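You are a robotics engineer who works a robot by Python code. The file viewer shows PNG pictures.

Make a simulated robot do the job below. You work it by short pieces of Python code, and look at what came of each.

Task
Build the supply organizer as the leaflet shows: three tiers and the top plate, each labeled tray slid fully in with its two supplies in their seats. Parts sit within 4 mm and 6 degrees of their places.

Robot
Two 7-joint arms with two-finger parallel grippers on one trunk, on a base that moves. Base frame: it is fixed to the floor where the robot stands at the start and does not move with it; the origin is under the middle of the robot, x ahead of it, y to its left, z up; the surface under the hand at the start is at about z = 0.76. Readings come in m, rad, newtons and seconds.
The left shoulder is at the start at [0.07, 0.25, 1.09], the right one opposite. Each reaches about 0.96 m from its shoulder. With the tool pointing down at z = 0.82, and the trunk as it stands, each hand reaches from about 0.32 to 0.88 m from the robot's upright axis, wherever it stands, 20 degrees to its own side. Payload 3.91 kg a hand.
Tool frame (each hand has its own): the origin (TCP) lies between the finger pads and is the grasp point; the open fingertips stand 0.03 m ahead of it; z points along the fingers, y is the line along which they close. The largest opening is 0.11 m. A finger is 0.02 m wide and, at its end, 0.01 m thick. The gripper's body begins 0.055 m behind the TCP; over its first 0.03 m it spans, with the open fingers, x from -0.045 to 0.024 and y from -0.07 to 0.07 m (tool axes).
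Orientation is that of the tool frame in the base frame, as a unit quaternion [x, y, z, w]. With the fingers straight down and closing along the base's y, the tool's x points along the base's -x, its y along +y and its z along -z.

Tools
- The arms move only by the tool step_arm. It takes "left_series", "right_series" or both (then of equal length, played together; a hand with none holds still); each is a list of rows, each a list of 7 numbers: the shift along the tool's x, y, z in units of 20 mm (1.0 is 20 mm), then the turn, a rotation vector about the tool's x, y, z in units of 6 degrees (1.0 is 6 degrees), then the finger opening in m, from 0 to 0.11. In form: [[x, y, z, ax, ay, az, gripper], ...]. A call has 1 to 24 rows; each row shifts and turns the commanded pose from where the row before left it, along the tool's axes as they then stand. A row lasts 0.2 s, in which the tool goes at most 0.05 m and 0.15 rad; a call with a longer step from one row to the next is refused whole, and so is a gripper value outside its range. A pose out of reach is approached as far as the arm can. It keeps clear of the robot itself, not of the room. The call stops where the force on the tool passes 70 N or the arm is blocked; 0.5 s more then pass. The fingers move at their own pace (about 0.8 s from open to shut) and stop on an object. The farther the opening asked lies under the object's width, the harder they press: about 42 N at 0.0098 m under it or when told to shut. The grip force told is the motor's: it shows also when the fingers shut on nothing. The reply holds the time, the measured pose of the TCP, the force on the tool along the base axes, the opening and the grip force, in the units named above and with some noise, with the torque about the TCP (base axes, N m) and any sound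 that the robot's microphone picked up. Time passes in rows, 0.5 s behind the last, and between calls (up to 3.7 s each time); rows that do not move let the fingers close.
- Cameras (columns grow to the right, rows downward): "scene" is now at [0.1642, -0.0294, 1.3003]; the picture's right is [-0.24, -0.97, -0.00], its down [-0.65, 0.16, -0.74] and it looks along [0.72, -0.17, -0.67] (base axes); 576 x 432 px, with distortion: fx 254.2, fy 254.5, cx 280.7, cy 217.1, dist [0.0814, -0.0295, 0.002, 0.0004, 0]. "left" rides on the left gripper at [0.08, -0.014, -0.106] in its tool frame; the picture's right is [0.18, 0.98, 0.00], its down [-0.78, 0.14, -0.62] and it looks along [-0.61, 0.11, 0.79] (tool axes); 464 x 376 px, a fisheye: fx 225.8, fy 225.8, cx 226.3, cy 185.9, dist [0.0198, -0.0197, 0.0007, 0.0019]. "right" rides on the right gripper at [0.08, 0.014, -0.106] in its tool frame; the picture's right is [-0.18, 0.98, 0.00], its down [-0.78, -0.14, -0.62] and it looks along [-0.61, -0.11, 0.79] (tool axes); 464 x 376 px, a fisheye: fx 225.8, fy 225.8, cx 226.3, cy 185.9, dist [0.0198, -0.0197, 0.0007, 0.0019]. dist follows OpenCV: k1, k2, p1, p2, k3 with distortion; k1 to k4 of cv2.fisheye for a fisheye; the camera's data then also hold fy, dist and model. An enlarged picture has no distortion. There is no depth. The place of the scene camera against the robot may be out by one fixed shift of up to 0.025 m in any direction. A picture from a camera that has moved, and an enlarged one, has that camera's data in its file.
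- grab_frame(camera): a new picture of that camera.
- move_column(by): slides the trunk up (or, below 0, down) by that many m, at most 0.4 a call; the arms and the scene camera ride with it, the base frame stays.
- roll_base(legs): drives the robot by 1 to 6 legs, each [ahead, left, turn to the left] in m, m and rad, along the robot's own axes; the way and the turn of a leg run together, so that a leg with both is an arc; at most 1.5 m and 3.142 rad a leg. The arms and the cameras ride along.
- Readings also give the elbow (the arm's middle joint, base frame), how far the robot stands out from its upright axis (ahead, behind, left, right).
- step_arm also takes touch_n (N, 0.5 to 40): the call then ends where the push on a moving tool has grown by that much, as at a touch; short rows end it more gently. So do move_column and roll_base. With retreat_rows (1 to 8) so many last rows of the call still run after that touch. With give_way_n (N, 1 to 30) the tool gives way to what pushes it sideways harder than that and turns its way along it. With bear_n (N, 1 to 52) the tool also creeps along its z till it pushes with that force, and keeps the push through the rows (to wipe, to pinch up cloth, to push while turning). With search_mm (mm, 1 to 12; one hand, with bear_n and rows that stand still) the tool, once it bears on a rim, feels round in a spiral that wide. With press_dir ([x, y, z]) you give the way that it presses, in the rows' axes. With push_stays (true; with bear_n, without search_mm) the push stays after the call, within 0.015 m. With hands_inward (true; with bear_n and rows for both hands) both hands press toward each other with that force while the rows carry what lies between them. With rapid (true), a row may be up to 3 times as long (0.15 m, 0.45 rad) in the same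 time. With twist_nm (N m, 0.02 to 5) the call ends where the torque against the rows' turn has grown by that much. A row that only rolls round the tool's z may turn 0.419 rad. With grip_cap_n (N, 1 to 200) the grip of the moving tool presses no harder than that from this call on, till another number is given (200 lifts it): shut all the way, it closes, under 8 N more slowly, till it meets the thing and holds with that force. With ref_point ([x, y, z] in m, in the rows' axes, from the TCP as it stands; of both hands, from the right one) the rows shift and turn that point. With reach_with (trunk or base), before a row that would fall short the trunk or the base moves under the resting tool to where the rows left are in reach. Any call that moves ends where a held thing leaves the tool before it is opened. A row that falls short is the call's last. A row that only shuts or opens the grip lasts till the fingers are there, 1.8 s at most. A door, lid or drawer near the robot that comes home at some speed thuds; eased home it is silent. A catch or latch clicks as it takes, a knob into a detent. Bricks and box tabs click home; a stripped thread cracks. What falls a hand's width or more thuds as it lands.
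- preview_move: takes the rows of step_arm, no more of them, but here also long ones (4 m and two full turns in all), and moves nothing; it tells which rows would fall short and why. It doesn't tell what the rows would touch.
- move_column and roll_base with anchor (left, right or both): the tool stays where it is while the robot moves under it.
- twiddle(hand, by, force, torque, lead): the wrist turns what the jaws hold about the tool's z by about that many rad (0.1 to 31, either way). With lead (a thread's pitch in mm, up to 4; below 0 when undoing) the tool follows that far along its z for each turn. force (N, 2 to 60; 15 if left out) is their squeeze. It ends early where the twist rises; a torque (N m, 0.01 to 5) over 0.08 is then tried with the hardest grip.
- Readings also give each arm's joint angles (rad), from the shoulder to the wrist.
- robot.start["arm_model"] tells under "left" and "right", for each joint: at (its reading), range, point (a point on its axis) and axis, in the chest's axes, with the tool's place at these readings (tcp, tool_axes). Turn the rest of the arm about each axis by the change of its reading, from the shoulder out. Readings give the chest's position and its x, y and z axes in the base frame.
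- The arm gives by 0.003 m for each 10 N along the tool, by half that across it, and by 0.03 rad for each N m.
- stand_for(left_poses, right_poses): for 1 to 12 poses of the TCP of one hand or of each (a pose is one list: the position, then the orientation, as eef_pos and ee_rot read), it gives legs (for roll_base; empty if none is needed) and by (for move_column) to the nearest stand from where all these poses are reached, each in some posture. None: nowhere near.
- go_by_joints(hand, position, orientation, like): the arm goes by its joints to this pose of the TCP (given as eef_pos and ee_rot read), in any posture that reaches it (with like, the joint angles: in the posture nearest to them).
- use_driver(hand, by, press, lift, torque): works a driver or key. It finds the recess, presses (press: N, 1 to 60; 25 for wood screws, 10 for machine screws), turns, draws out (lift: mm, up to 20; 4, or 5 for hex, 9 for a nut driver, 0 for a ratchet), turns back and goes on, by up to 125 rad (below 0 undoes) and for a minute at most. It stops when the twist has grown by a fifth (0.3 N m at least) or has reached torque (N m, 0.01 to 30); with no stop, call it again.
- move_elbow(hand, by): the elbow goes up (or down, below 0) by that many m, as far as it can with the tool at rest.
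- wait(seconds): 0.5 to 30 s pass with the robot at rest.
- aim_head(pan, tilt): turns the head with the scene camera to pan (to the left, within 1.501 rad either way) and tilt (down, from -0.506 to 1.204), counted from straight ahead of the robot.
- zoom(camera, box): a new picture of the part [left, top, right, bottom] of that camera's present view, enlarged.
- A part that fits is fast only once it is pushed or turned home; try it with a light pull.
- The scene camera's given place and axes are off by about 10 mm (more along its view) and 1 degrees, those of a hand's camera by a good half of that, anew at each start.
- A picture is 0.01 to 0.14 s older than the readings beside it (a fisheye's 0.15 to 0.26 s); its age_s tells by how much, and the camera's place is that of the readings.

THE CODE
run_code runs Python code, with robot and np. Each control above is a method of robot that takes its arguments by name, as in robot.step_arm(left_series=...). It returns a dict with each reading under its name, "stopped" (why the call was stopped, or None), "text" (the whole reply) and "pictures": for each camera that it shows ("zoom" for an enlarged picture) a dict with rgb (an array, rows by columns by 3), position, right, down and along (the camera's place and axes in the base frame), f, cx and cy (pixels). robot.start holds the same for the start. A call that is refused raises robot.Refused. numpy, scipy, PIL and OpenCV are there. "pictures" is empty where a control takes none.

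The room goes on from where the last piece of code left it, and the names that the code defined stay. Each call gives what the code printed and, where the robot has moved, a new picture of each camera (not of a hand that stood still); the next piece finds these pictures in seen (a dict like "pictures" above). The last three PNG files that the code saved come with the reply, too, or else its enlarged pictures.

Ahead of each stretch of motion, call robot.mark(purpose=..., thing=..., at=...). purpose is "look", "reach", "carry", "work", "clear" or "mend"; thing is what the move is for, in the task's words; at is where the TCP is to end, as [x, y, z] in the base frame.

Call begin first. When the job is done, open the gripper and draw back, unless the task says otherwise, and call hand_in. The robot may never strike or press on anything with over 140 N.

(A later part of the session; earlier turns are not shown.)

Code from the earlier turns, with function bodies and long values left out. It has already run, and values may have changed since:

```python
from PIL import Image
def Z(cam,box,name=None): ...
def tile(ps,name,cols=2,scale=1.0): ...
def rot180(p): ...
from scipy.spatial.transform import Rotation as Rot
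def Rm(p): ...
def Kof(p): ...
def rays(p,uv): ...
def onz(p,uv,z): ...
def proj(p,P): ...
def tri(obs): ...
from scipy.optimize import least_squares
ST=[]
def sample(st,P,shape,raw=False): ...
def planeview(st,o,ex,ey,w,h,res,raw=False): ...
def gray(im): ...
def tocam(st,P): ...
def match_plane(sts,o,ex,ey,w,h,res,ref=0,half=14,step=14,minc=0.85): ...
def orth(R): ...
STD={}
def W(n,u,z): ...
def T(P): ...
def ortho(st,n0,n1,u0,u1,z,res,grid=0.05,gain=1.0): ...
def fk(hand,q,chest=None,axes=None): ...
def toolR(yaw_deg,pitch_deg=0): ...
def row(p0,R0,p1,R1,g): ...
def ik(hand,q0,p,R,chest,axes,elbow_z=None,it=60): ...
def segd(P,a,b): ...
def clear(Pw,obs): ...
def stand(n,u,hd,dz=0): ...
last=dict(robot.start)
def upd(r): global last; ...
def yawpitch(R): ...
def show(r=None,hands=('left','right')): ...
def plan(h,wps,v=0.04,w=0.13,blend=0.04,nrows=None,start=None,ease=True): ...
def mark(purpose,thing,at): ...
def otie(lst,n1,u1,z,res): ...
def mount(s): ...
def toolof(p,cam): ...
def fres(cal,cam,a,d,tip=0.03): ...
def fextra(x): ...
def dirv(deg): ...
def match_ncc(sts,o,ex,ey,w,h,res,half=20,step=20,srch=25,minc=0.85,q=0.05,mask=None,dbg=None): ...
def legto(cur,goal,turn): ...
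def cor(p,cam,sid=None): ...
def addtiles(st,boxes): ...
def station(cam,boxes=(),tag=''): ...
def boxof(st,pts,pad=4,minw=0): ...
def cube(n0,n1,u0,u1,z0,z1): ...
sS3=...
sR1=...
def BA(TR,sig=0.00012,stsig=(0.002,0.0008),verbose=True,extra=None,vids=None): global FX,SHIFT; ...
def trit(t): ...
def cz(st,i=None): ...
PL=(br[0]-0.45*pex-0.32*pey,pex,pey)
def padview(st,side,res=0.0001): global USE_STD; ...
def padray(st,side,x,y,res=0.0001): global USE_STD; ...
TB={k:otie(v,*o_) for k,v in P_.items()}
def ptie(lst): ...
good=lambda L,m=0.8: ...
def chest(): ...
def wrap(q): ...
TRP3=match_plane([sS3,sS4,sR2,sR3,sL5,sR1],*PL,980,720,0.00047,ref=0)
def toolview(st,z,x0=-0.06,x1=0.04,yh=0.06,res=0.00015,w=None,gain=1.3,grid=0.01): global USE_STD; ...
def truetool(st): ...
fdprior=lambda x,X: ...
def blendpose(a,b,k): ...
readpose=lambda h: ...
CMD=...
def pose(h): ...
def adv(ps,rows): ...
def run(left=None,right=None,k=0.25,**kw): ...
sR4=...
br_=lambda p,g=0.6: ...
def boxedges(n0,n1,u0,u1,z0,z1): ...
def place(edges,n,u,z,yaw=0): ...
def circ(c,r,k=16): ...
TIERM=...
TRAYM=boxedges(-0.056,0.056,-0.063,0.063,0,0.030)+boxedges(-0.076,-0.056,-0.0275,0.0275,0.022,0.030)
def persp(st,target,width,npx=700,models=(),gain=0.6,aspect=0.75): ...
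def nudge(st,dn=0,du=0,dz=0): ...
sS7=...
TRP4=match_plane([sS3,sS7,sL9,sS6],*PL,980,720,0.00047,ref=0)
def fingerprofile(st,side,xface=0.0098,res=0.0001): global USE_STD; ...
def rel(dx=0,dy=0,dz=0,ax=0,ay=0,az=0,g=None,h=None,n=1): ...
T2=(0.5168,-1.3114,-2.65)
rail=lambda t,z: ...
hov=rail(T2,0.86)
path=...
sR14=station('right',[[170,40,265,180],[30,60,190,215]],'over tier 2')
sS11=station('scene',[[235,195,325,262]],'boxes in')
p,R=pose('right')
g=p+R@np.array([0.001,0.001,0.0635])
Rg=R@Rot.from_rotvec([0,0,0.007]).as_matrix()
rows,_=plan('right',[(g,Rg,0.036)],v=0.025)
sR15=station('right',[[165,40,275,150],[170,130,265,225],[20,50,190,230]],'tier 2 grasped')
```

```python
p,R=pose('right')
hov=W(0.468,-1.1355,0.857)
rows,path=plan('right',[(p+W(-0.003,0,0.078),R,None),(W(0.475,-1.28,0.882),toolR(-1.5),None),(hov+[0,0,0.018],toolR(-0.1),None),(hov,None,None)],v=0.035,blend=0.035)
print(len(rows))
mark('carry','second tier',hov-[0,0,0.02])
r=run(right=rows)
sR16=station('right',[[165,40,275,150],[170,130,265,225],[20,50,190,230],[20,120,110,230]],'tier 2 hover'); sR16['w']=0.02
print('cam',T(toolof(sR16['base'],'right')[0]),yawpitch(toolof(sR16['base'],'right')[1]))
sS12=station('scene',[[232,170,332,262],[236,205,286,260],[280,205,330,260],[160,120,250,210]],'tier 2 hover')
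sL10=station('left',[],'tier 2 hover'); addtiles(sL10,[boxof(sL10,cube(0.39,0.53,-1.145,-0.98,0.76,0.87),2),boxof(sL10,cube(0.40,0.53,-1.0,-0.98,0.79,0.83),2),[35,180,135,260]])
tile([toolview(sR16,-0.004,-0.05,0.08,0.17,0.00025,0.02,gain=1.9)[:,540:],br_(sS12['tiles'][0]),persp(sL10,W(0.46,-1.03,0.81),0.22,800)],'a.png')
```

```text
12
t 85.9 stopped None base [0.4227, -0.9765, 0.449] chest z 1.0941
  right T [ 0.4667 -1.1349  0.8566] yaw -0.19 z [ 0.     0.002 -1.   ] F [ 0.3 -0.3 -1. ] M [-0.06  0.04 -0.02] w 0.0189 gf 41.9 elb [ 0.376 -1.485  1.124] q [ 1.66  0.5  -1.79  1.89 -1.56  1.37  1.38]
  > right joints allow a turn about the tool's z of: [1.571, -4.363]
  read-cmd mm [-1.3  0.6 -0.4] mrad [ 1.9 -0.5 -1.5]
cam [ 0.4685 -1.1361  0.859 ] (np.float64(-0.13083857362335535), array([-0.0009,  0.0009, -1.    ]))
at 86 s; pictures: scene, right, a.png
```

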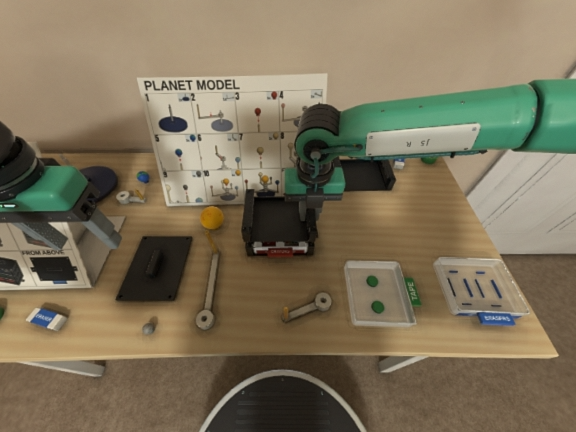

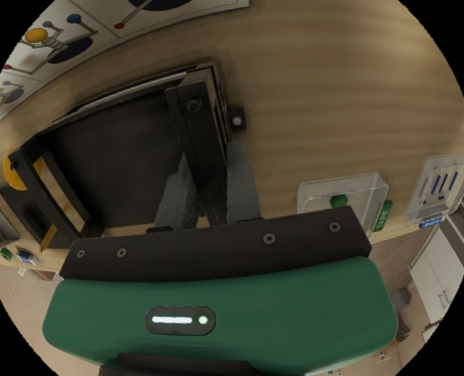

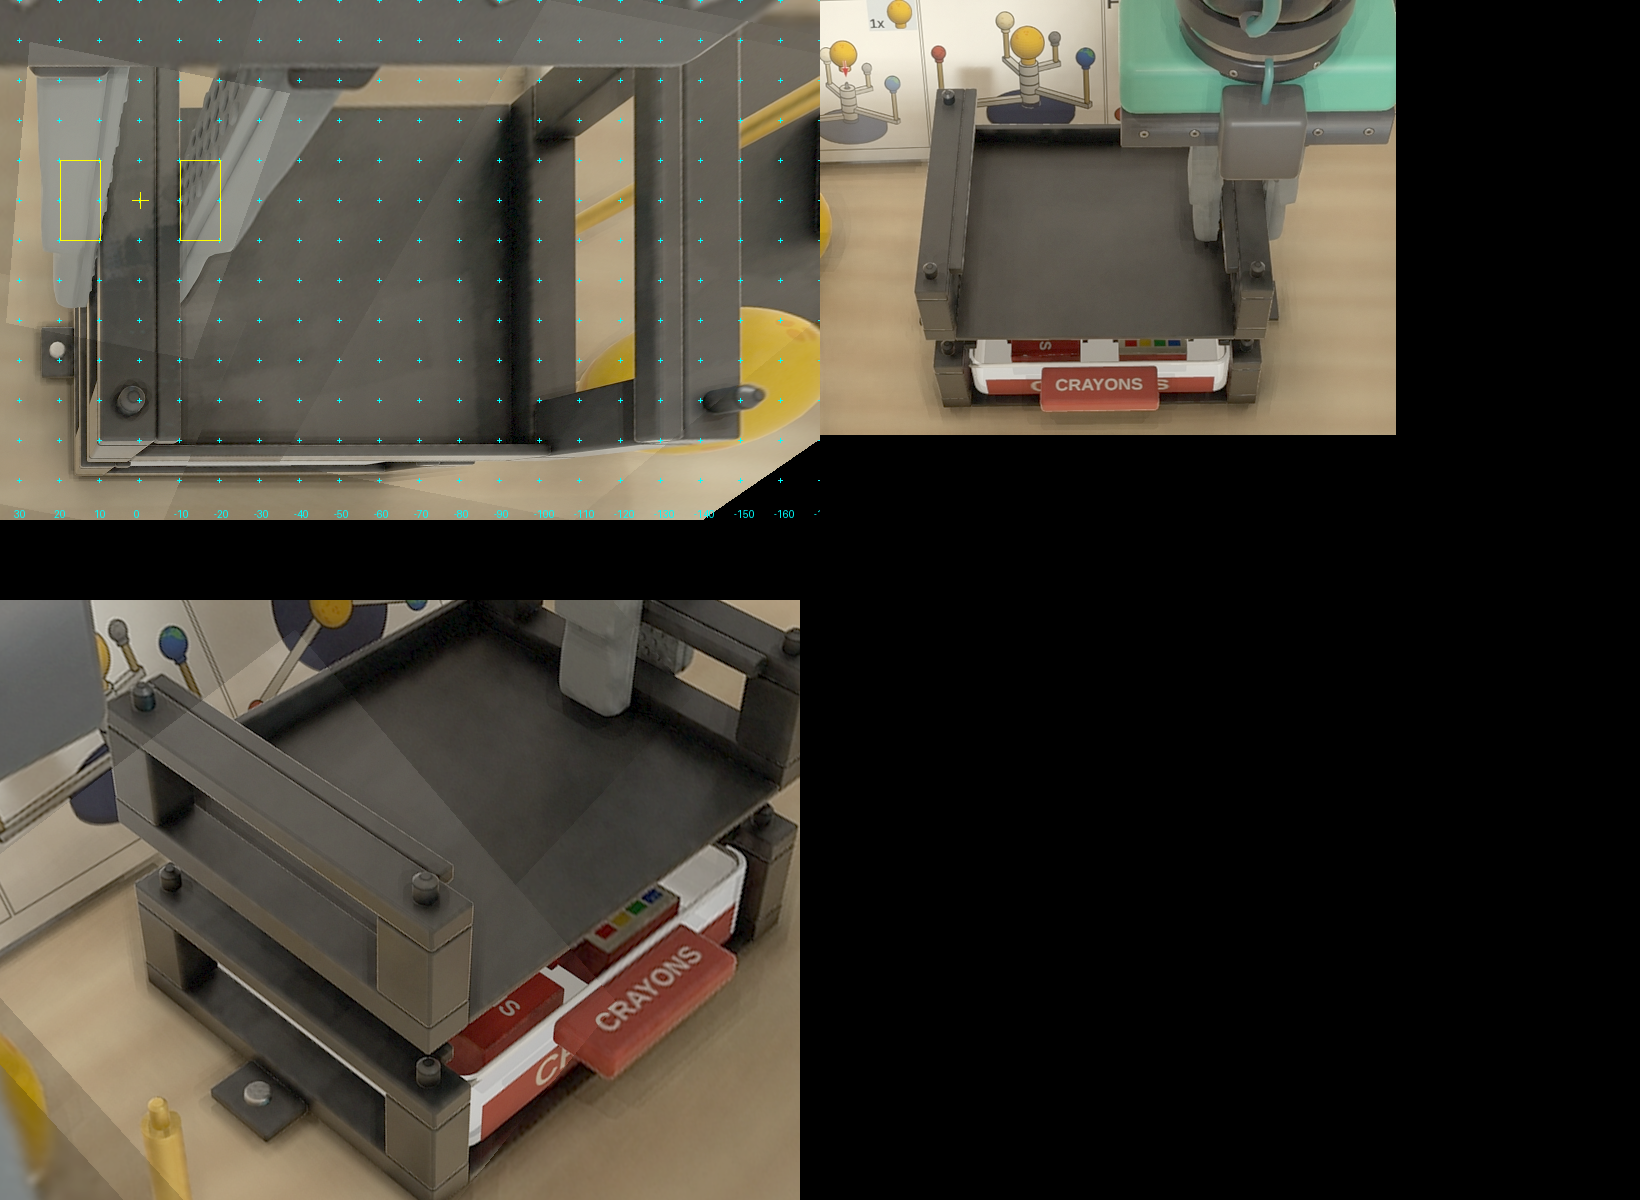

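```python
REFP=match_plane([sS3,sS7],*PL,980,720,0.00047,ref=0)
def register(st,ref=sS3,verbose=True):
    """fit the station's pose correction to the mapped planet leaflet"""
    tr=match_plane([ref,st],*PL,980,720,0.00047,ref=0)
    q=cz(ref); d=np.array([Rm(q)@t[ref['id']] for t in tr]); Pw=q['position']+d*(((PLANE[0]-q['position'])@PLANE[1])/(d@PLANE[1]))[:,None]
    obs=np.array([t[st['id']] for t in tr])
    return fitpose(st,Pw,obs,verbose=verbose)
def fitpose(st,Pw,obs,sig=0.00015,pri=(0.003,0.0015),verbose=True):
    STD.pop(st['id'],None); q=cz(st); R0=Rm(q); o=q['position']
    def res(e):
        v=Pw-o-e[3:]; v/=np.linalg.norm(v,axis=1,keepdims=True); return np.cross(v,obs@(Rot.from_rotvec(e[:3]).as_matrix()@R0).T)
    r=least_squares(lambda e:np.r_[res(e).ravel()/sig,e[:3]/pri[0],e[3:]/pri[1]],np.zeros(6),loss='soft_l1',x_scale=1e-3)
    STD[st['id']]=r.x
    if verbose: print('st',st['id'],'n',len(Pw),'corr',(r.x*1e3).round(1),'med mrad',np.median(np.linalg.norm(res(r.x),axis=1))*1e3)
Xp=np.array([W(*trit(t)[0]) for t in TRP4+TRP3 if len(t)>=3 and max(trit(t)[1])<0.3 and any(ST[i]['cam']!='scene' for i in t)]); c=Xp.mean(0); _,_,vt=np.linalg.svd(Xp-c); PLANE=(c,vt[2]); print(len(Xp),T(c),T(vt[2]),np.std((Xp-c)@vt[2]))
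addtiles(sS12,[[230,65,310,135],[140,70,240,140]]); addtiles(sL10,[[20,240,80,315]])
register(sS12); register(sL10)
def pegcrops(sts,pts,half=0.012,res=0.0001):
    ims=[]
    for st in sts:
        for (n,u,z) in pts:
            im=ortho(st,n-half,n+half,u-half,u+half,z,res,None,2.0); c=im.shape[0]//2
            im[c,:12]=im[c,-12:]=im[:12,c]=im[-12:,c]=(0,255,255); im[c-1:c+1,c-1:c+1]=(255,0,0); im[0]=im[:,0]=255; ims.append(im)
    return ims
TIER=np.array([0.466,-1.0632])
pg=lambda z:[(TIER[0]+a*0.0514,TIER[1]+b*0.0713,z) for a,b in((1,1),(-1,1),(-1,-1))]
PTS=pg(0.8068)+pg(0.8675)
tile(pegcrops([sS12,sL10],PTS),'a.png',cols=6)
```

```text
station 23 sift 450 ncc 200
234 [ 0.6257 -1.0471  0.8705] [ 0.8653  0.0101 -0.5012] 0.001211811457336603
station 39 sift 343 ncc 184
st 39 n 184 corr [-1.6 -0.1 -0.8  0.2  0.2  0.4] med mrad 0.059365592856729446
station 40 sift 193 ncc 53
st 40 n 53 corr [-5.1 -0.2 -4.1 -0.7  5.8 -0.6] med mrad 0.07411339257603099
at 86 s; pictures: a.png
```

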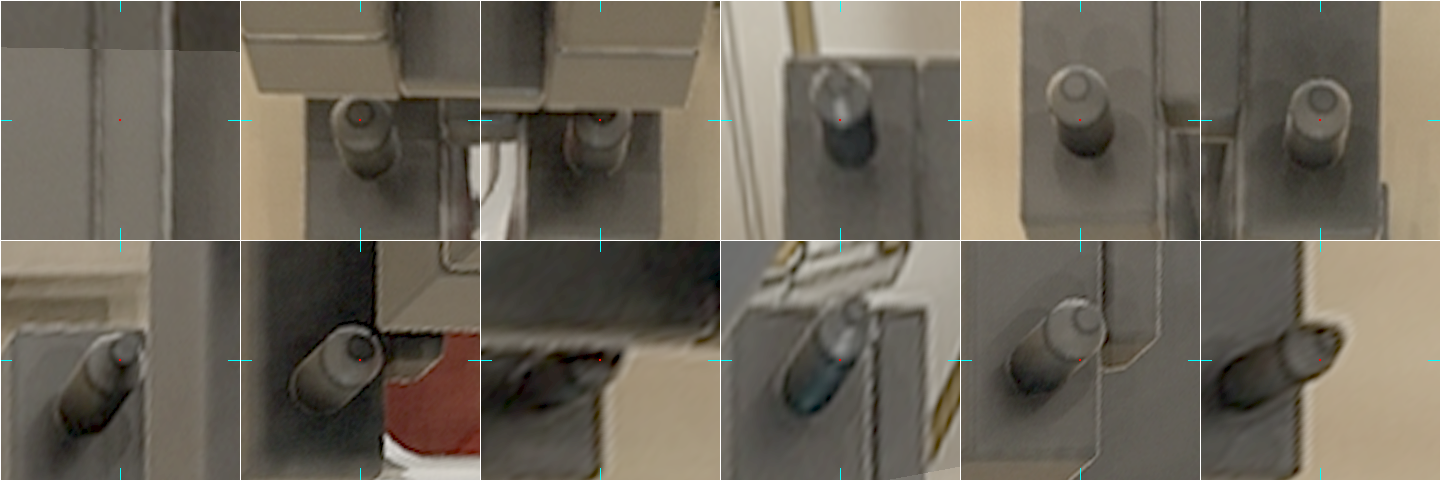

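```python
def pegtie(k,lst,half=0.012,res=0.0001):
    n,u,z=PTS[k]; return otie(lst,n+half,u+half,z,res)
PT={'lFL':pegtie(1,[(sS12,(120,114)),(sL10,(120,107))]),'lFR':pegtie(2,[(sS12,(121,112)),(sL10,(125,118))]),
'uBL':pegtie(3,[(sS12,(118,77)),(sL10,(133,70))]),'uFL':pegtie(4,[(sS12,(115,85)),(sL10,(126,80))]),'uFR':pegtie(5,[(sS12,(121,97)),(sL10,(129,102))])}
lBL=pegtie(0,[(sL10,(125,109))])
Xp=np.array([W(*trit(t)[0]) for t in TRP3 if sR1['id'] in t and max(trit(t)[1])<0.2]); m=np.ones(len(Xp),bool)
for it in range(5):
    c=Xp[m].mean(0); _,_,vt=np.linalg.svd(Xp[m]-c); e=(Xp-c)@vt[2]; m=abs(e)<3*np.median(abs(e))+1e-5
PLANE=(c,vt[2]); print(m.sum(),T(c),T(vt[2]),np.std(e[m]))
register(sS12); register(sL10)
for k,t in PT.items(): print(k,trit(t))
d=Rm(cz(sL10))@lBL[sL10['id']]; o=cz(sL10)['position']; print('lBL',T(o+d*(trit(PT['lFL'])[0][2]-o[2])/d[2]))
for k in('pFL','pFR','pBL','pBR'): print(k,trit(TB[k]))
```

```text
200 [ 0.638  -1.0005  0.8919] [-0.8659 -0.0154  0.4999] 5.165873923289127e-05
station 39 sift 355 ncc 184
st 39 n 184 corr [-1.5 -0.5 -1.2 -0.2  0.3  0.3] med mrad 0.07573573547409225
station 40 sift 204 ncc 50
st 40 n 50 corr [-1.9  1.2  0.1 -0.9  3.4  0.1] med mrad 0.05281864979559599
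lFL (array([ 0.4152, -0.9919,  0.8071]), [0.2, 0.2])
lFR (array([ 0.4148, -1.1345,  0.8072]), [0.2, 0.2])
uBL (array([ 0.5202, -0.9919,  0.8691]), [0.04, 0.04])
uFL (array([ 0.417 , -0.9916,  0.8691]), [0.08, 0.08])
uFR (array([ 0.416 , -1.1344,  0.8682]), [0.19, 0.19])
lBL [ 0.5179 -0.992   0.8071]
pFL (array([ 0.415 , -0.992 ,  0.8066]), [0.11, 0.23, 0.19])
pFR (array([ 0.4148, -1.1346,  0.807 ]), [0.19, 0.22, 0.08])
pBL (array([ 0.5177, -0.9918,  0.8061]), [0.31, 0.26, 0.23])
pBR (array([ 0.5173, -1.1344,  0.807 ]), [0.46, 0.27, 0.26])
at 86 s; pictures: none, as the robot has not moved
```

```python
def wrot(R,an=0,au=0,az=0): return Rot.from_rotvec(W(an,au,az)).as_matrix()@R
p,R=pose('right')
p1=p+W(-0.00125,-0.0002,-0.009); R1=wrot(R,an=-0.005,az=0.0035)
rows1,pa=plan('right',[(p1,R1,None)],nrows=2,ease=False)
rows2,_=plan('right',[(p1-[0,0,0.016],R1,None)],nrows=5,start=pa[-1],ease=False)
z0=last['right_eef_pos'][2]
r=run(right=rows1+rows2,touch_n=6)
print('descended',z0-r['right_eef_pos'][2])
sS13=station('scene',[[232,170,332,262],[236,205,286,260],[280,205,330,260]],'tier 2 down')
sL11=station('left',[],'tier 2 down'); addtiles(sL11,[boxof(sL11,cube(0.39,0.53,-1.145,-0.98,0.76,0.85),2),boxof(sL11,cube(0.40,0.53,-1.0,-0.98,0.79,0.82),2)])
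tile([br_(sS13['tiles'][0]),persp(sL11,W(0.46,-1.03,0.80),0.22,800)],'a.png')
```

```text
t 87.8 stopped stopped in row 7 (right hand): the force on the tool changed by as much as was asked; the commanded pose now lies on the row's line, as far along as the tool got base [0.4227, -0.9765, 0.449] chest z 1.0941
  right T [ 0.4667 -1.1337  0.8375] yaw 0.15 z [-0.002 -0.001 -1.   ] F [-0.5  1.  -0.7] M [-0.04  0.05 -0.01] w 0.0189 gf 41.9 elb [ 0.377 -1.488  1.11 ] q [ 1.63  0.49 -1.81  1.89 -1.59  1.35  1.38]
  > right joints allow a turn about the tool's z of: [1.571, -4.363]
  > stopped in row 7 (right hand): the force on the tool changed by as much as was asked; the commanded pose now lies on the row's line, as far along as the tool got
  read-cmd mm [0.3 1.8 5.6] mrad [3.  2.5 1.2]
descended 0.019100000000000006
at 88 s; pictures: scene, right, a.png
```

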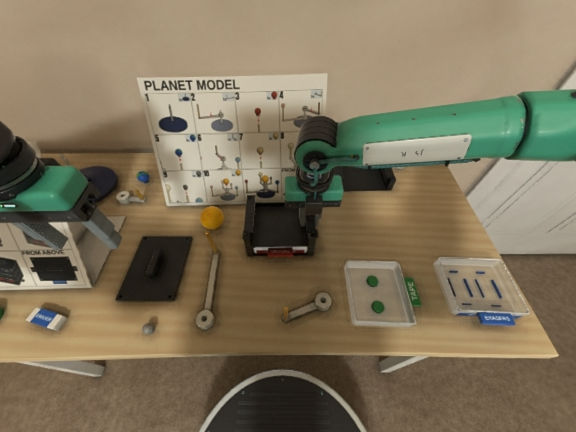

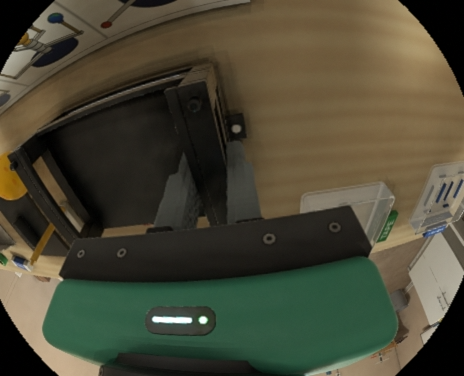

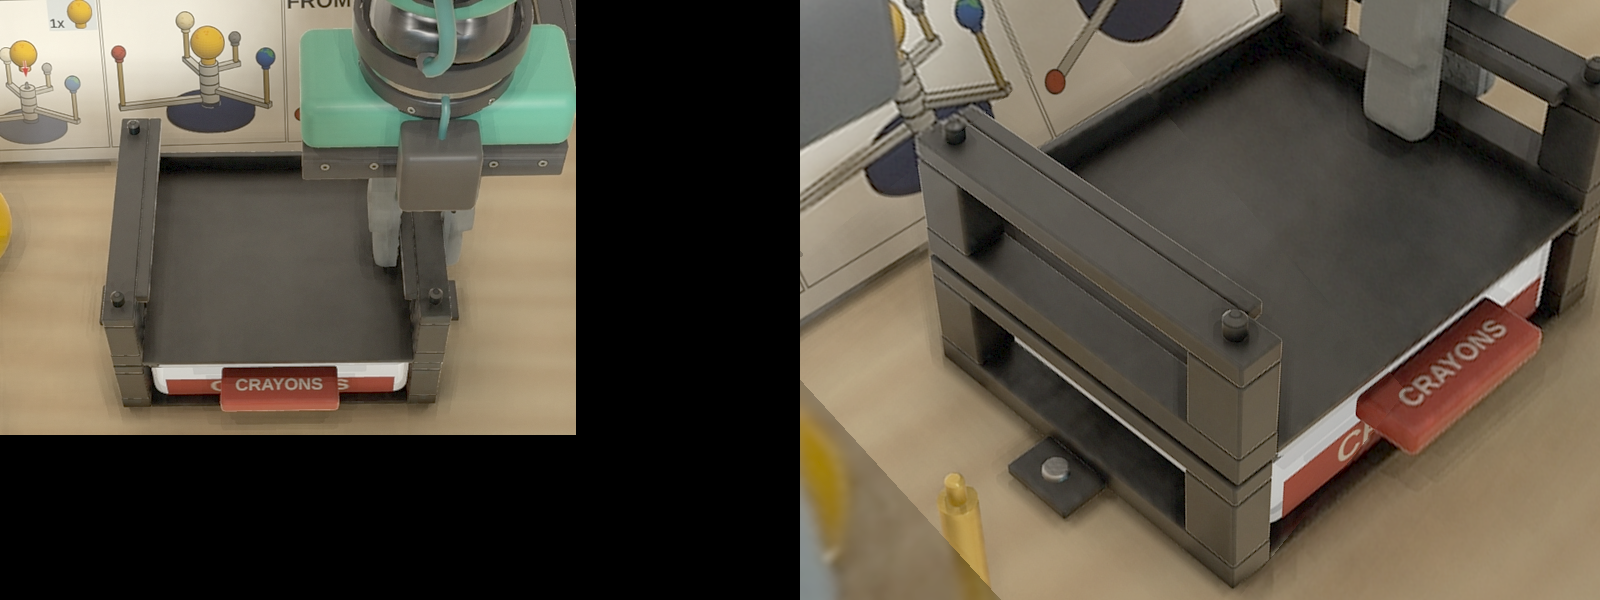

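```python
mark('work','second tier',pose('right')[0]-[0,0,0.002])
r=run(right=rel(dz=0.0042,g=0.0,n=2)+rel(g=0.0,n=2))
sL11=station('left',[],'tier 2 pressed'); addtiles(sL11,[boxof(sL11,cube(0.39,0.53,-1.145,-0.98,0.76,0.85),2),boxof(sL11,cube(0.40,0.53,-1.0,-0.98,0.79,0.82),2)])
sS13=station('scene',[[236,205,286,260],[280,205,330,260]],'tier 2 pressed')
tile([persp(sS13,W(0.406,-1.063,0.80),0.18,800,aspect=0.5),persp(sL11,W(0.46,-1.0,0.80),0.16,800,aspect=0.7)],'a.png')
```

```text
t 88.7 stopped None base [0.4227, -0.9765, 0.449] chest z 1.0947
  right T [ 0.4672 -1.1336  0.8375] yaw 0.15 z [-0.002 -0.001 -1.   ] F [-2.6  0.1  9. ] M [-0.14  0.1  -0.07] w 0.0189 gf 42.3 elb [ 0.377 -1.488  1.11 ] q [ 1.63  0.49 -1.81  1.88 -1.59  1.36  1.38]
  > right joints allow a turn about the tool's z of: [1.571, -4.363]
  read-cmd mm [0.5 0.1 4.2] mrad [0. 0. 0.]
at 89 s; pictures: scene, a.png
```

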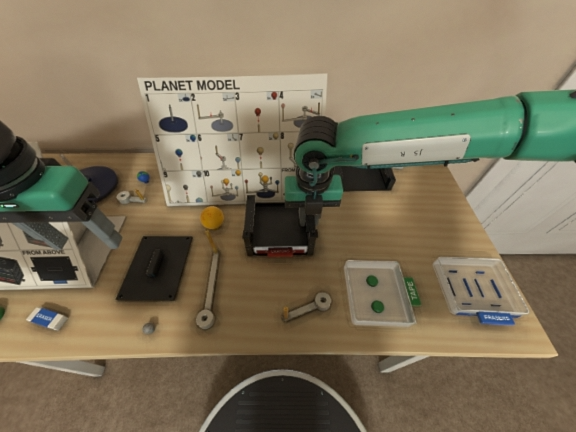

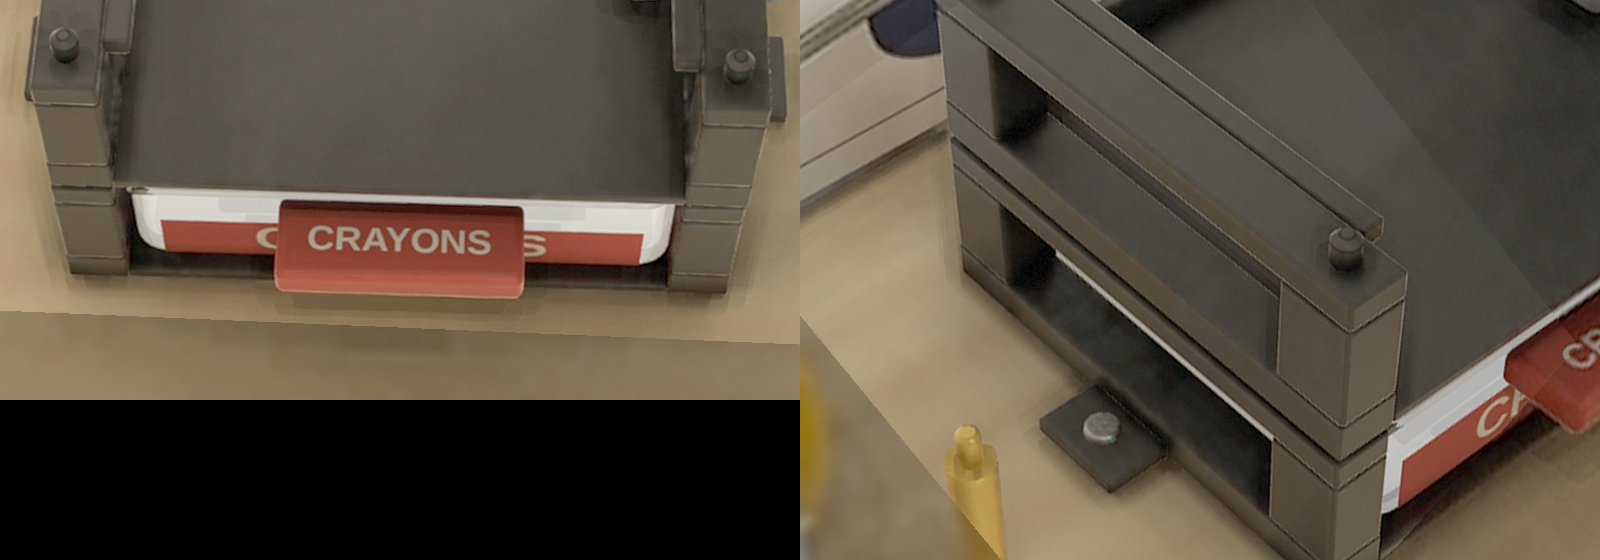

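```python
p,R=pose('right')   # reading; the command is about 3.5 mm lower
CMD['right']=(p-[0,0,0.0035],R)
hov=W(0.3102,-1.3325,0.85)
rows,path=plan('right',[(p+[0,0,0.075],R,0.034),(hov+W(0.02,0.02,0.04),toolR(80),0.075),(hov,toolR(88.5),0.075)],v=0.045,w=0.14,blend=0.035,start=(p,R))
for r_,(pp,_) in zip(rows,path): r_[6]=0.034 if pp[2]<0.89 and T(pp)[1]>-1.16 else 0.075
print(len(rows))
mark('clear','second tier',p+[0,0,0.075])
r=run(right=rel(dz=-0.0035,g=0.0)+[[0]*6+[0.034]]+rows)
sR17=station('right',[[140,20,300,190],[175,120,270,195]],'over tape tray'); sR17['w']=0.075
sL12=station('left',[],'tier 2 in'); addtiles(sL12,[boxof(sL12,cube(0.39,0.53,-1.145,-0.98,0.76,0.85),2),boxof(sL12,cube(0.40,0.53,-1.0,-0.98,0.79,0.82),2),[35,180,135,260],[20,240,80,315]])
sS14=station('scene',[[232,180,332,262],[236,205,286,260],[280,205,330,260],[160,120,250,210],[230,65,310,135],[240,120,330,200]],'tier 2 in')
print('cam',T(toolof(sR17['base'],'right')[0]),yawpitch(toolof(sR17['base'],'right')[1]))
tile([persp(sS14,W(0.406,-1.063,0.80),0.18,800,aspect=0.5),persp(sL12,W(0.46,-1.0,0.80),0.16,800,aspect=0.7)],'a.png')
Image.fromarray(toolview(sR17,0.0595,-0.03,0.135,0.075,0.0002,0.075)).save('b.png')
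```

```text
15
t 93.3 stopped None base [0.4227, -0.9765, 0.449] chest z 1.0966
  right T [ 0.3102 -1.3335  0.8501] yaw 88.29 z [ 0.005 -0.001 -1.   ] F [-0.1 -0.3  0.4] M [-0.01 -0.02 -0.02] w 0.0754 gf 0.1 elb [ 0.183 -1.679  1.104] q [ 1.65  1.18 -1.86  2.46 -1.73  1.41 -0.26]
  > right joints allow a turn about the tool's z of: [3.142, -2.618]
  read-cmd mm [ 0.  -1.   0.1] mrad [-1.4 -5.5 -3.6]
cam [ 0.3115 -1.3344  0.8517] (np.float64(88.35348736413293), array([ 0.0055, -0.0042, -1.    ]))
at 93 s; pictures: scene, right, a.png, b.png
```

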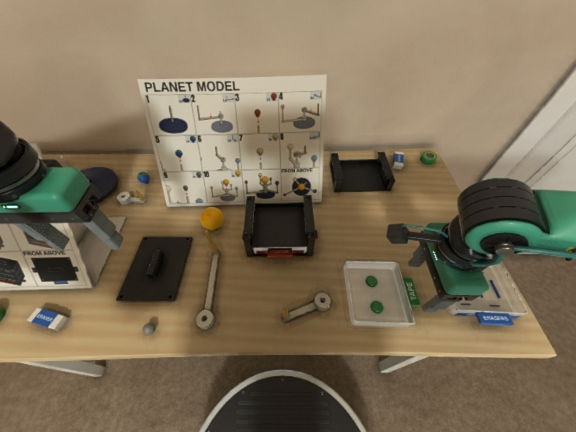

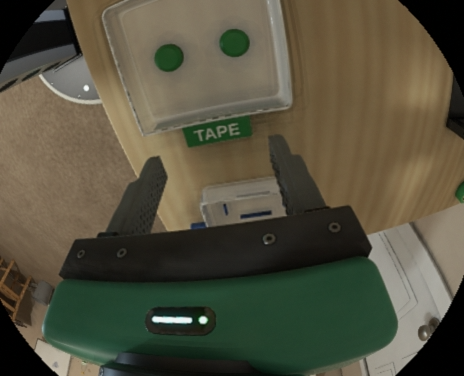

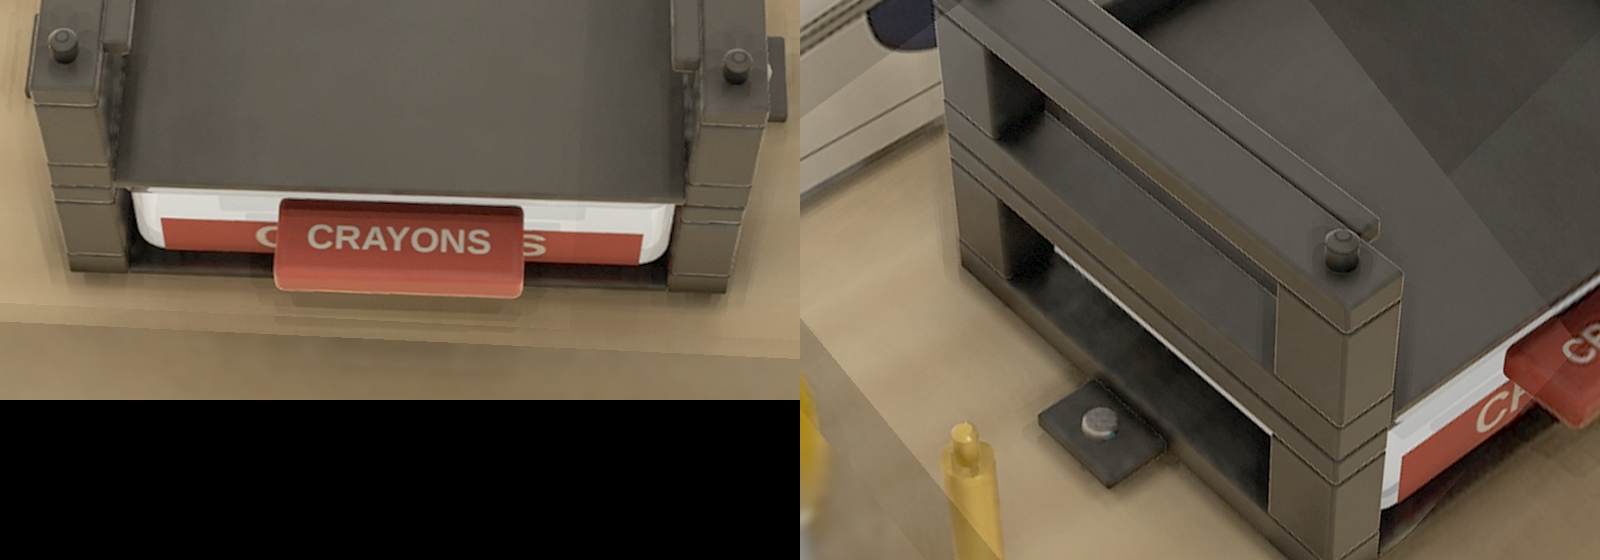

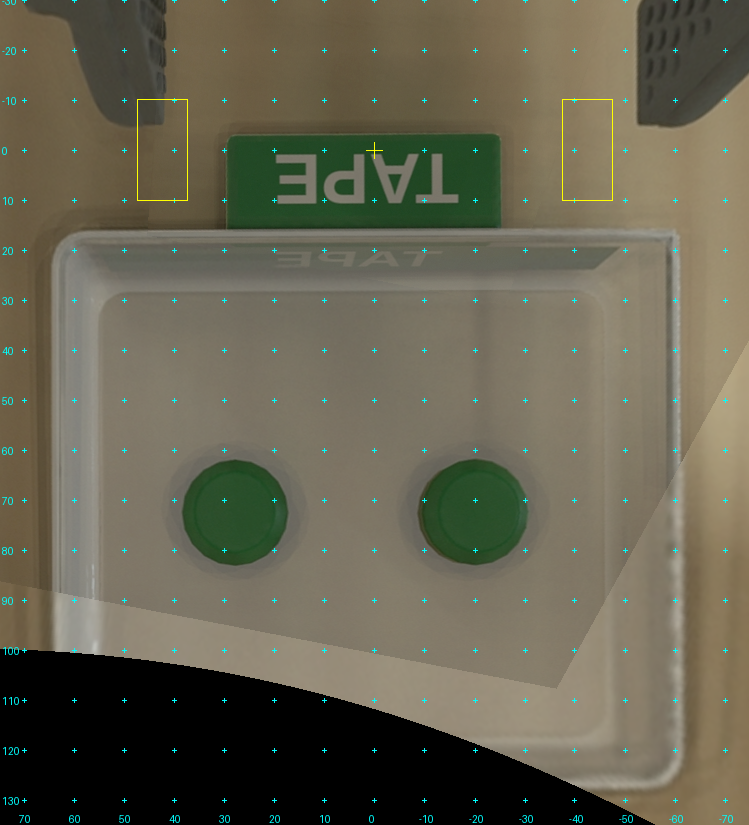

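```python
p,R=pose('right')
g=p+R@np.array([0.0025,0.0021,0.0455]); Rg=R@Rot.from_rotvec([0,0,-0.004]).as_matrix()
rows,_=plan('right',[(g,Rg,0.068)],v=0.02)
mark('reach','tape tray',g)
r=run(right=rows+[[0]*6+[0.03]])
sR18=station('right',[[110,30,320,200],[165,120,275,200]],'tape tray grasped'); sR18['w']=0.055
print('cam',T(toolof(sR18['base'],'right')[0]),yawpitch(toolof(sR18['base'],'right')[1]))
imT0=toolview(sR18,0.0145,-0.02,0.11,0.075,0.0002,0.055); Image.fromarray(imT0).save('a.png')
register(sS14); register(sL12)
PTS=pg(0.8468)+[(TIER[0]+0.0514,TIER[1]-0.0713,0.8468)]
tile(pegcrops([sS14,sL12],PTS),'b.png',cols=4)
```

```text
t 95.0 stopped None base [0.4227, -0.9765, 0.449] chest z 1.0893
  right T [ 0.3133 -1.332   0.8041] yaw 88.87 z [ 0.001 -0.006 -1.   ] F [ 1.  -0.5  2.6] M [-0.04  0.02 -0.02] w 0.0548 gf 42.5 elb [ 0.192 -1.673  1.085] q [ 1.57  1.16 -1.91  2.43 -1.83  1.35 -0.26]
  > right joints allow a turn about the tool's z of: [3.316, -2.793]
  read-cmd mm [ 0.9 -1.7 -0.4] mrad [-5.8 -0.   3.3]
cam [ 0.3131 -1.3313  0.8056] (np.float64(88.7713134346705), array([-0.0002, -0.0048, -1.    ]))
station 47 sift 421 ncc 194
st 47 n 194 corr [-1.7 -0.4 -1.5 -0.2  0.3  0.3] med mrad 0.054912282946939936
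station 46 sift 223 ncc 55
st 46 n 55 corr [-1.9  1.2 -1.5 -1.   2.6 -0.8] med mrad 0.056018088802743025
at 95 s; pictures: scene, right, a.png, b.png
```

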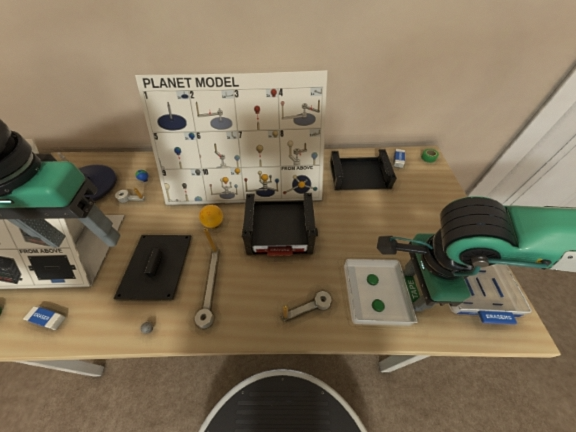

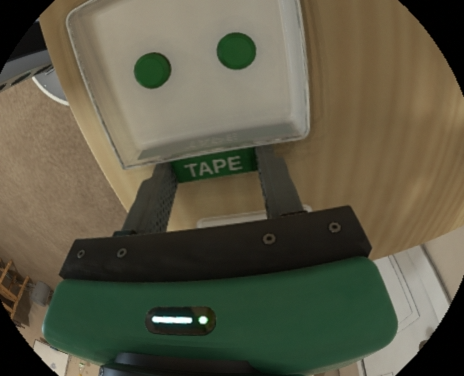

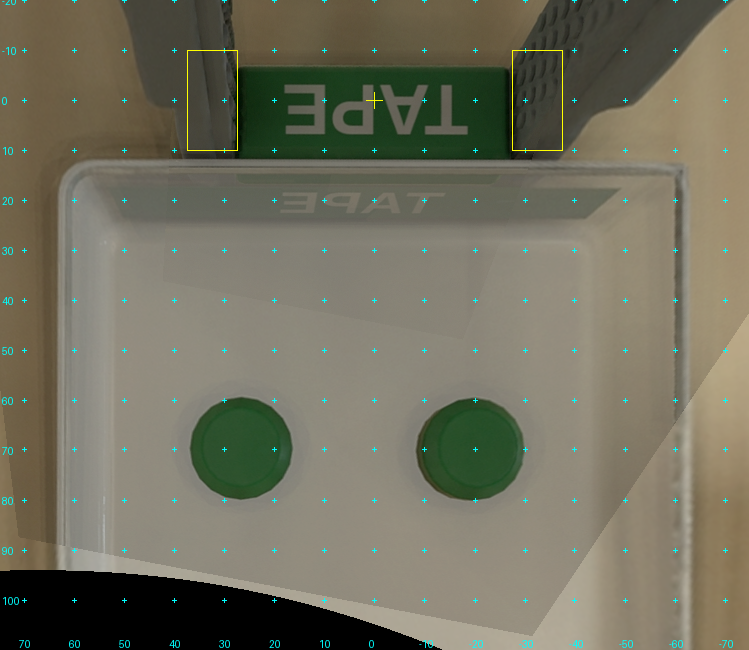

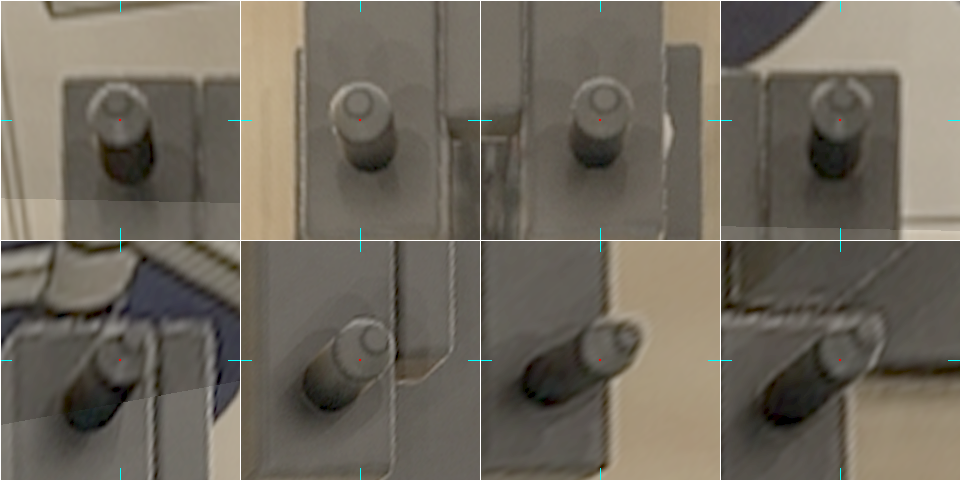

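```python
for k,(a,b) in {1:((118,104),(132,99)),2:((124,98),(146,98))}.items(): print(trit(pegtie(k,[(sS14,a),(sL12,b)])))
p,R=pose('right')
pre=W(0.2755,-1.066,0.853)
rows,path=plan('right',[(p+W(0,0.005,0.10),R,None),(W(0.285,-1.20,0.92),toolR(40),None),(pre+W(0,-0.003,0.06),toolR(0.2),None),(pre,None,None)],v=0.04,w=0.14,blend=0.035)
print(len(rows)); 
def corners(p,R,x0,x1,hw,z): return np.array([T(p+R@np.array([x,y,z])) for x in(x0,x1) for y in(-hw,hw)])
for pp,RR in path[-8:]:
    c=corners(pp,RR,0.012,0.124,0.063,0.0445); print(T(pp).round(3),'max n',c[:,0].max().round(3),'bottom',c[:,2].min().round(3))
mark('carry','tape tray',pre)
r=run(right=rows)
```

```text
(array([ 0.4154, -0.9919,  0.8483]), [0.18, 0.18])
(array([ 0.4155, -1.1346,  0.8488]), [0.03, 0.03])
17
[ 0.284 -1.182  0.919] max n 0.422 bottom 0.874
[ 0.282 -1.159  0.918] max n 0.421 bottom 0.873
[ 0.28  -1.133  0.916] max n 0.418 bottom 0.872
[ 0.278 -1.108  0.915] max n 0.413 bottom 0.871
[ 0.276 -1.082  0.909] max n 0.405 bottom 0.865
[ 0.276 -1.069  0.891] max n 0.4 bottom 0.847
[ 0.276 -1.067  0.866] max n 0.4 bottom 0.822
[ 0.276 -1.066  0.853] max n 0.4 bottom 0.808
t 99.4 stopped None base [0.4227, -0.9765, 0.449] chest z 1.094
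  right T [ 0.2744 -1.0665  0.8516] yaw 0.04 z [ 0.003  0.003 -1.   ] F [-0.7 -0.1 -1.2] M [-0.01  0.02  0.  ] w 0.0548 gf 42.3 elb [ 0.405 -1.406  1.128] q [ 1.67  0.27 -1.81  2.29 -1.65  1.35  2.01]
  > right joints allow a turn about the tool's z of: [1.047, -4.887]
  read-cmd mm [-1.1 -0.5 -1.4] mrad [ 3.4 -2.8 -2.8]
at 99 s; pictures: scene, right
```

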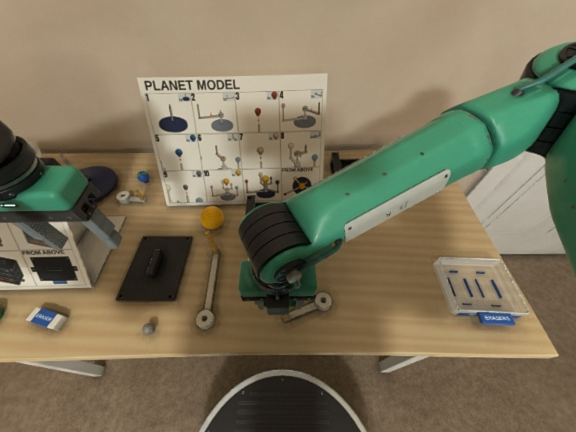

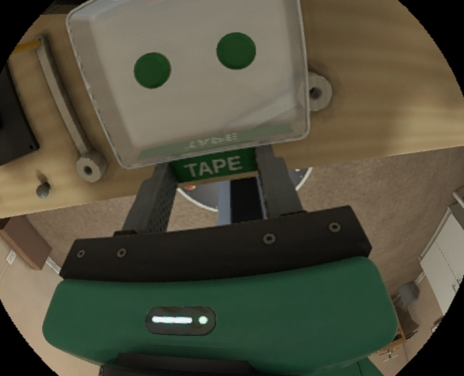

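```python
sL13=station('left',[],'tape tray pre'); addtiles(sL13,[boxof(sL13,cube(0.26,0.43,-1.145,-0.98,0.80,0.85),2),boxof(sL13,cube(0.37,0.43,-1.02,-0.98,0.80,0.85),2),boxof(sL13,cube(0.37,0.43,-1.145,-1.09,0.80,0.85),2),boxof(sL13,cube(0.31,0.37,-1.11,-1.02,0.80,0.82),2),[35,180,135,260],[20,240,80,315]])
register(sL13)
sR19=station('right',[[110,30,320,200],[55,0,190,90],[60,140,120,195],[290,60,345,120],[25,25,80,70]],'tape tray pre'); sR19['w']=0.055
print('cam',T(toolof(sR19['base'],'right')[0]),yawpitch(toolof(sR19['base'],'right')[1]))
sS15=station('scene',[[225,195,275,275]],'tape tray pre')
TIERH=0.0412
def tiermodel(k): return place(TIERM,*TIER,0.8006-0.04+k*TIERH,-0.1)
BOSS=circ((0,0.027,0.009),0.0085,24)+circ((0,-0.027,0.009),0.0085,24)
ym=place(TRAYM+BOSS,0.2755+0.012+0.056,TIER[1],0.8006+0.004+0.004,-0.1)
tile([persp(sL13,W(0.365,-1.06,0.82),0.2,1000,[(tiermodel(1),(0,255,255)),(ym,(255,255,0))]),br_(sS15['tiles'][0])],'a.png')
Image.fromarray(toolview(sR19,0.0145,-0.02,0.135,0.10,0.0002,0.055)).save('b.png')
```

```text
station 49 sift 212 ncc 51
st 49 n 51 corr [-2.9  0.7 -1.3  0.2  3.6 -0.6] med mrad 0.0470798999549395
cam [ 0.2737 -1.0685  0.8526] (np.float64(-0.09010618440055713), array([ 0.004 ,  0.0015, -1.    ]))
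at 99 s; pictures: a.png, b.png
```

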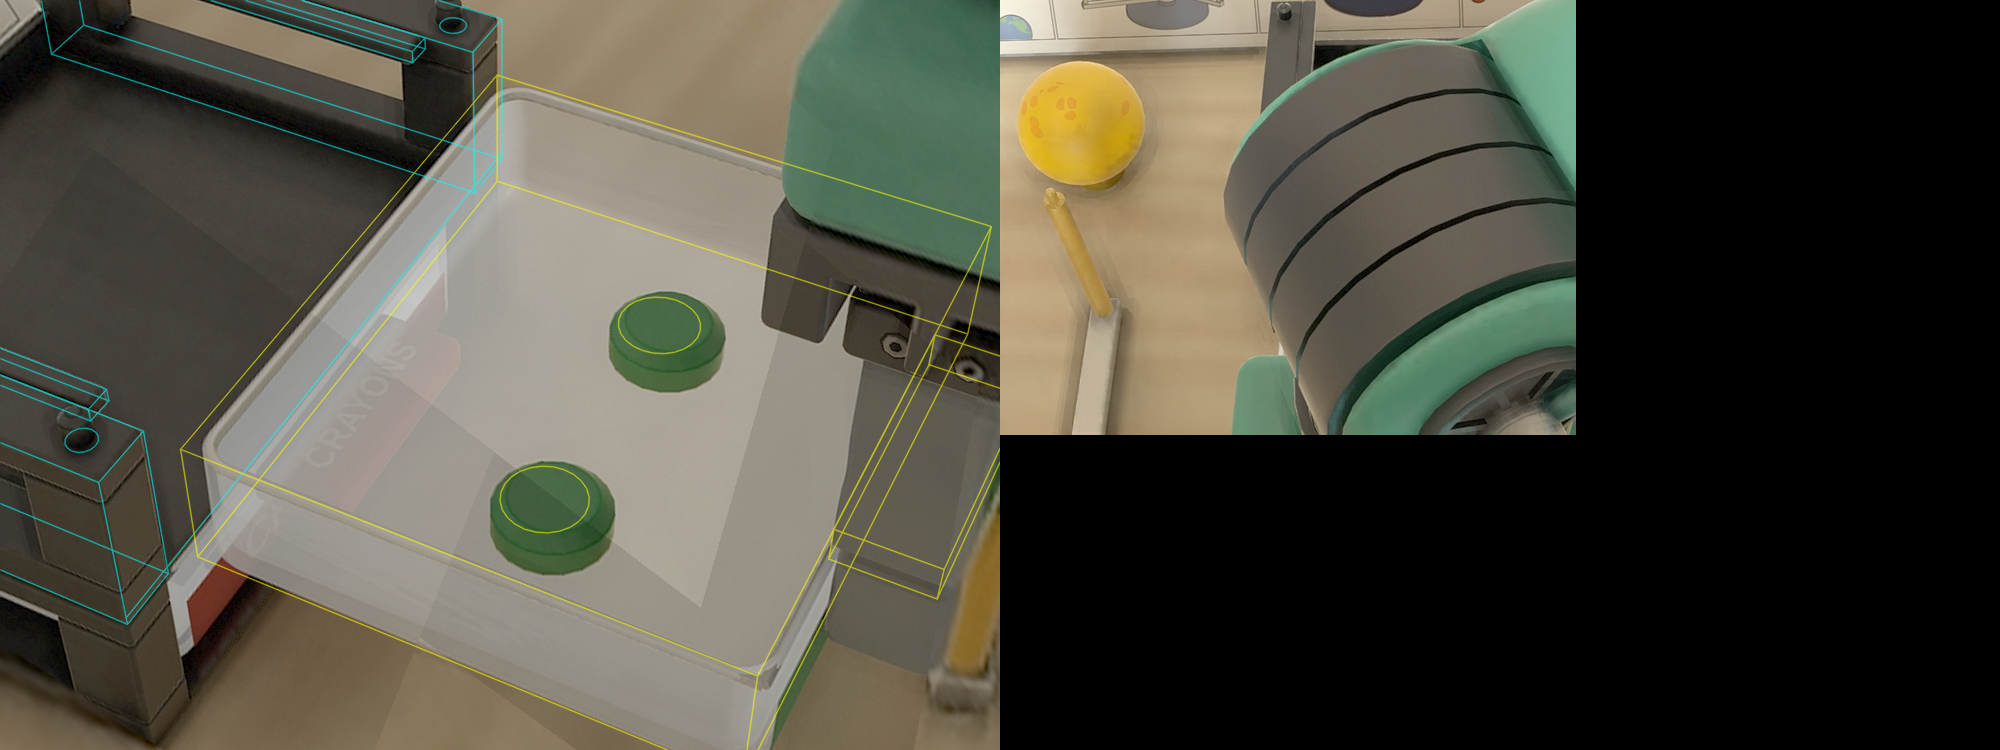

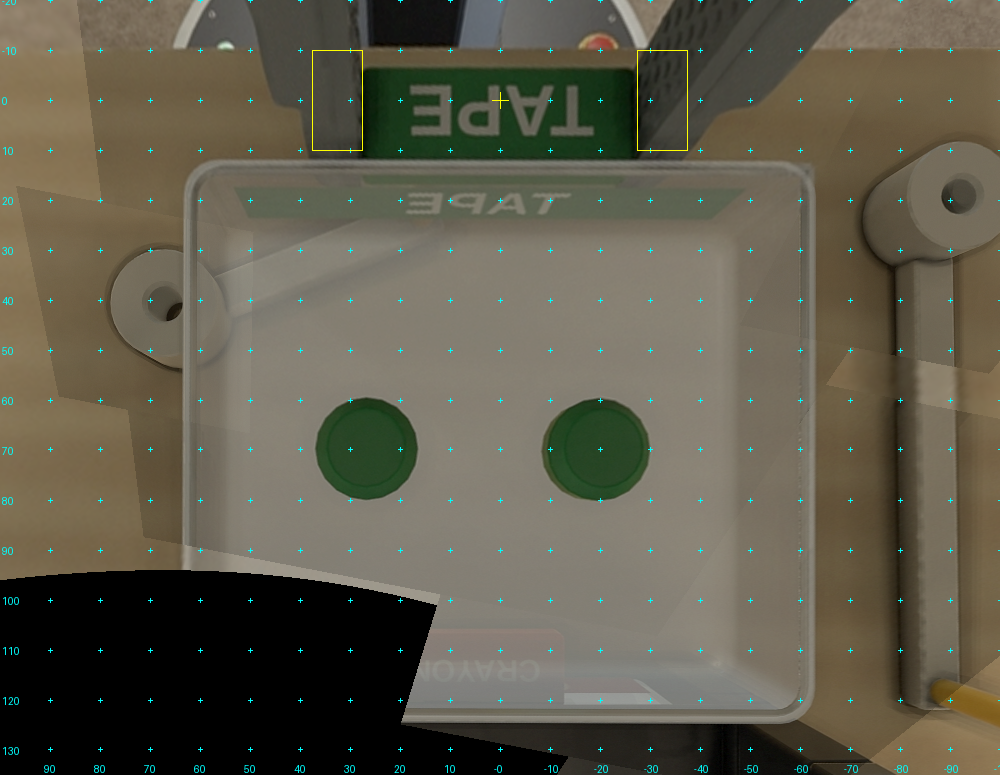

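```python
addtiles(sR19,[[50,0,100,40]])
a=toolview(sR19,0.0125,0.09,0.16,0.11,0.00012,None,gain=2.0,grid=0.005)[:,1100:]
b=ortho(sL13,0.27,0.44,-1.15,-0.975,0.8385,0.0002,0.01,1.5)
tile([a,b],'a.png')
```

```text
at 99 s; pictures: a.png
```

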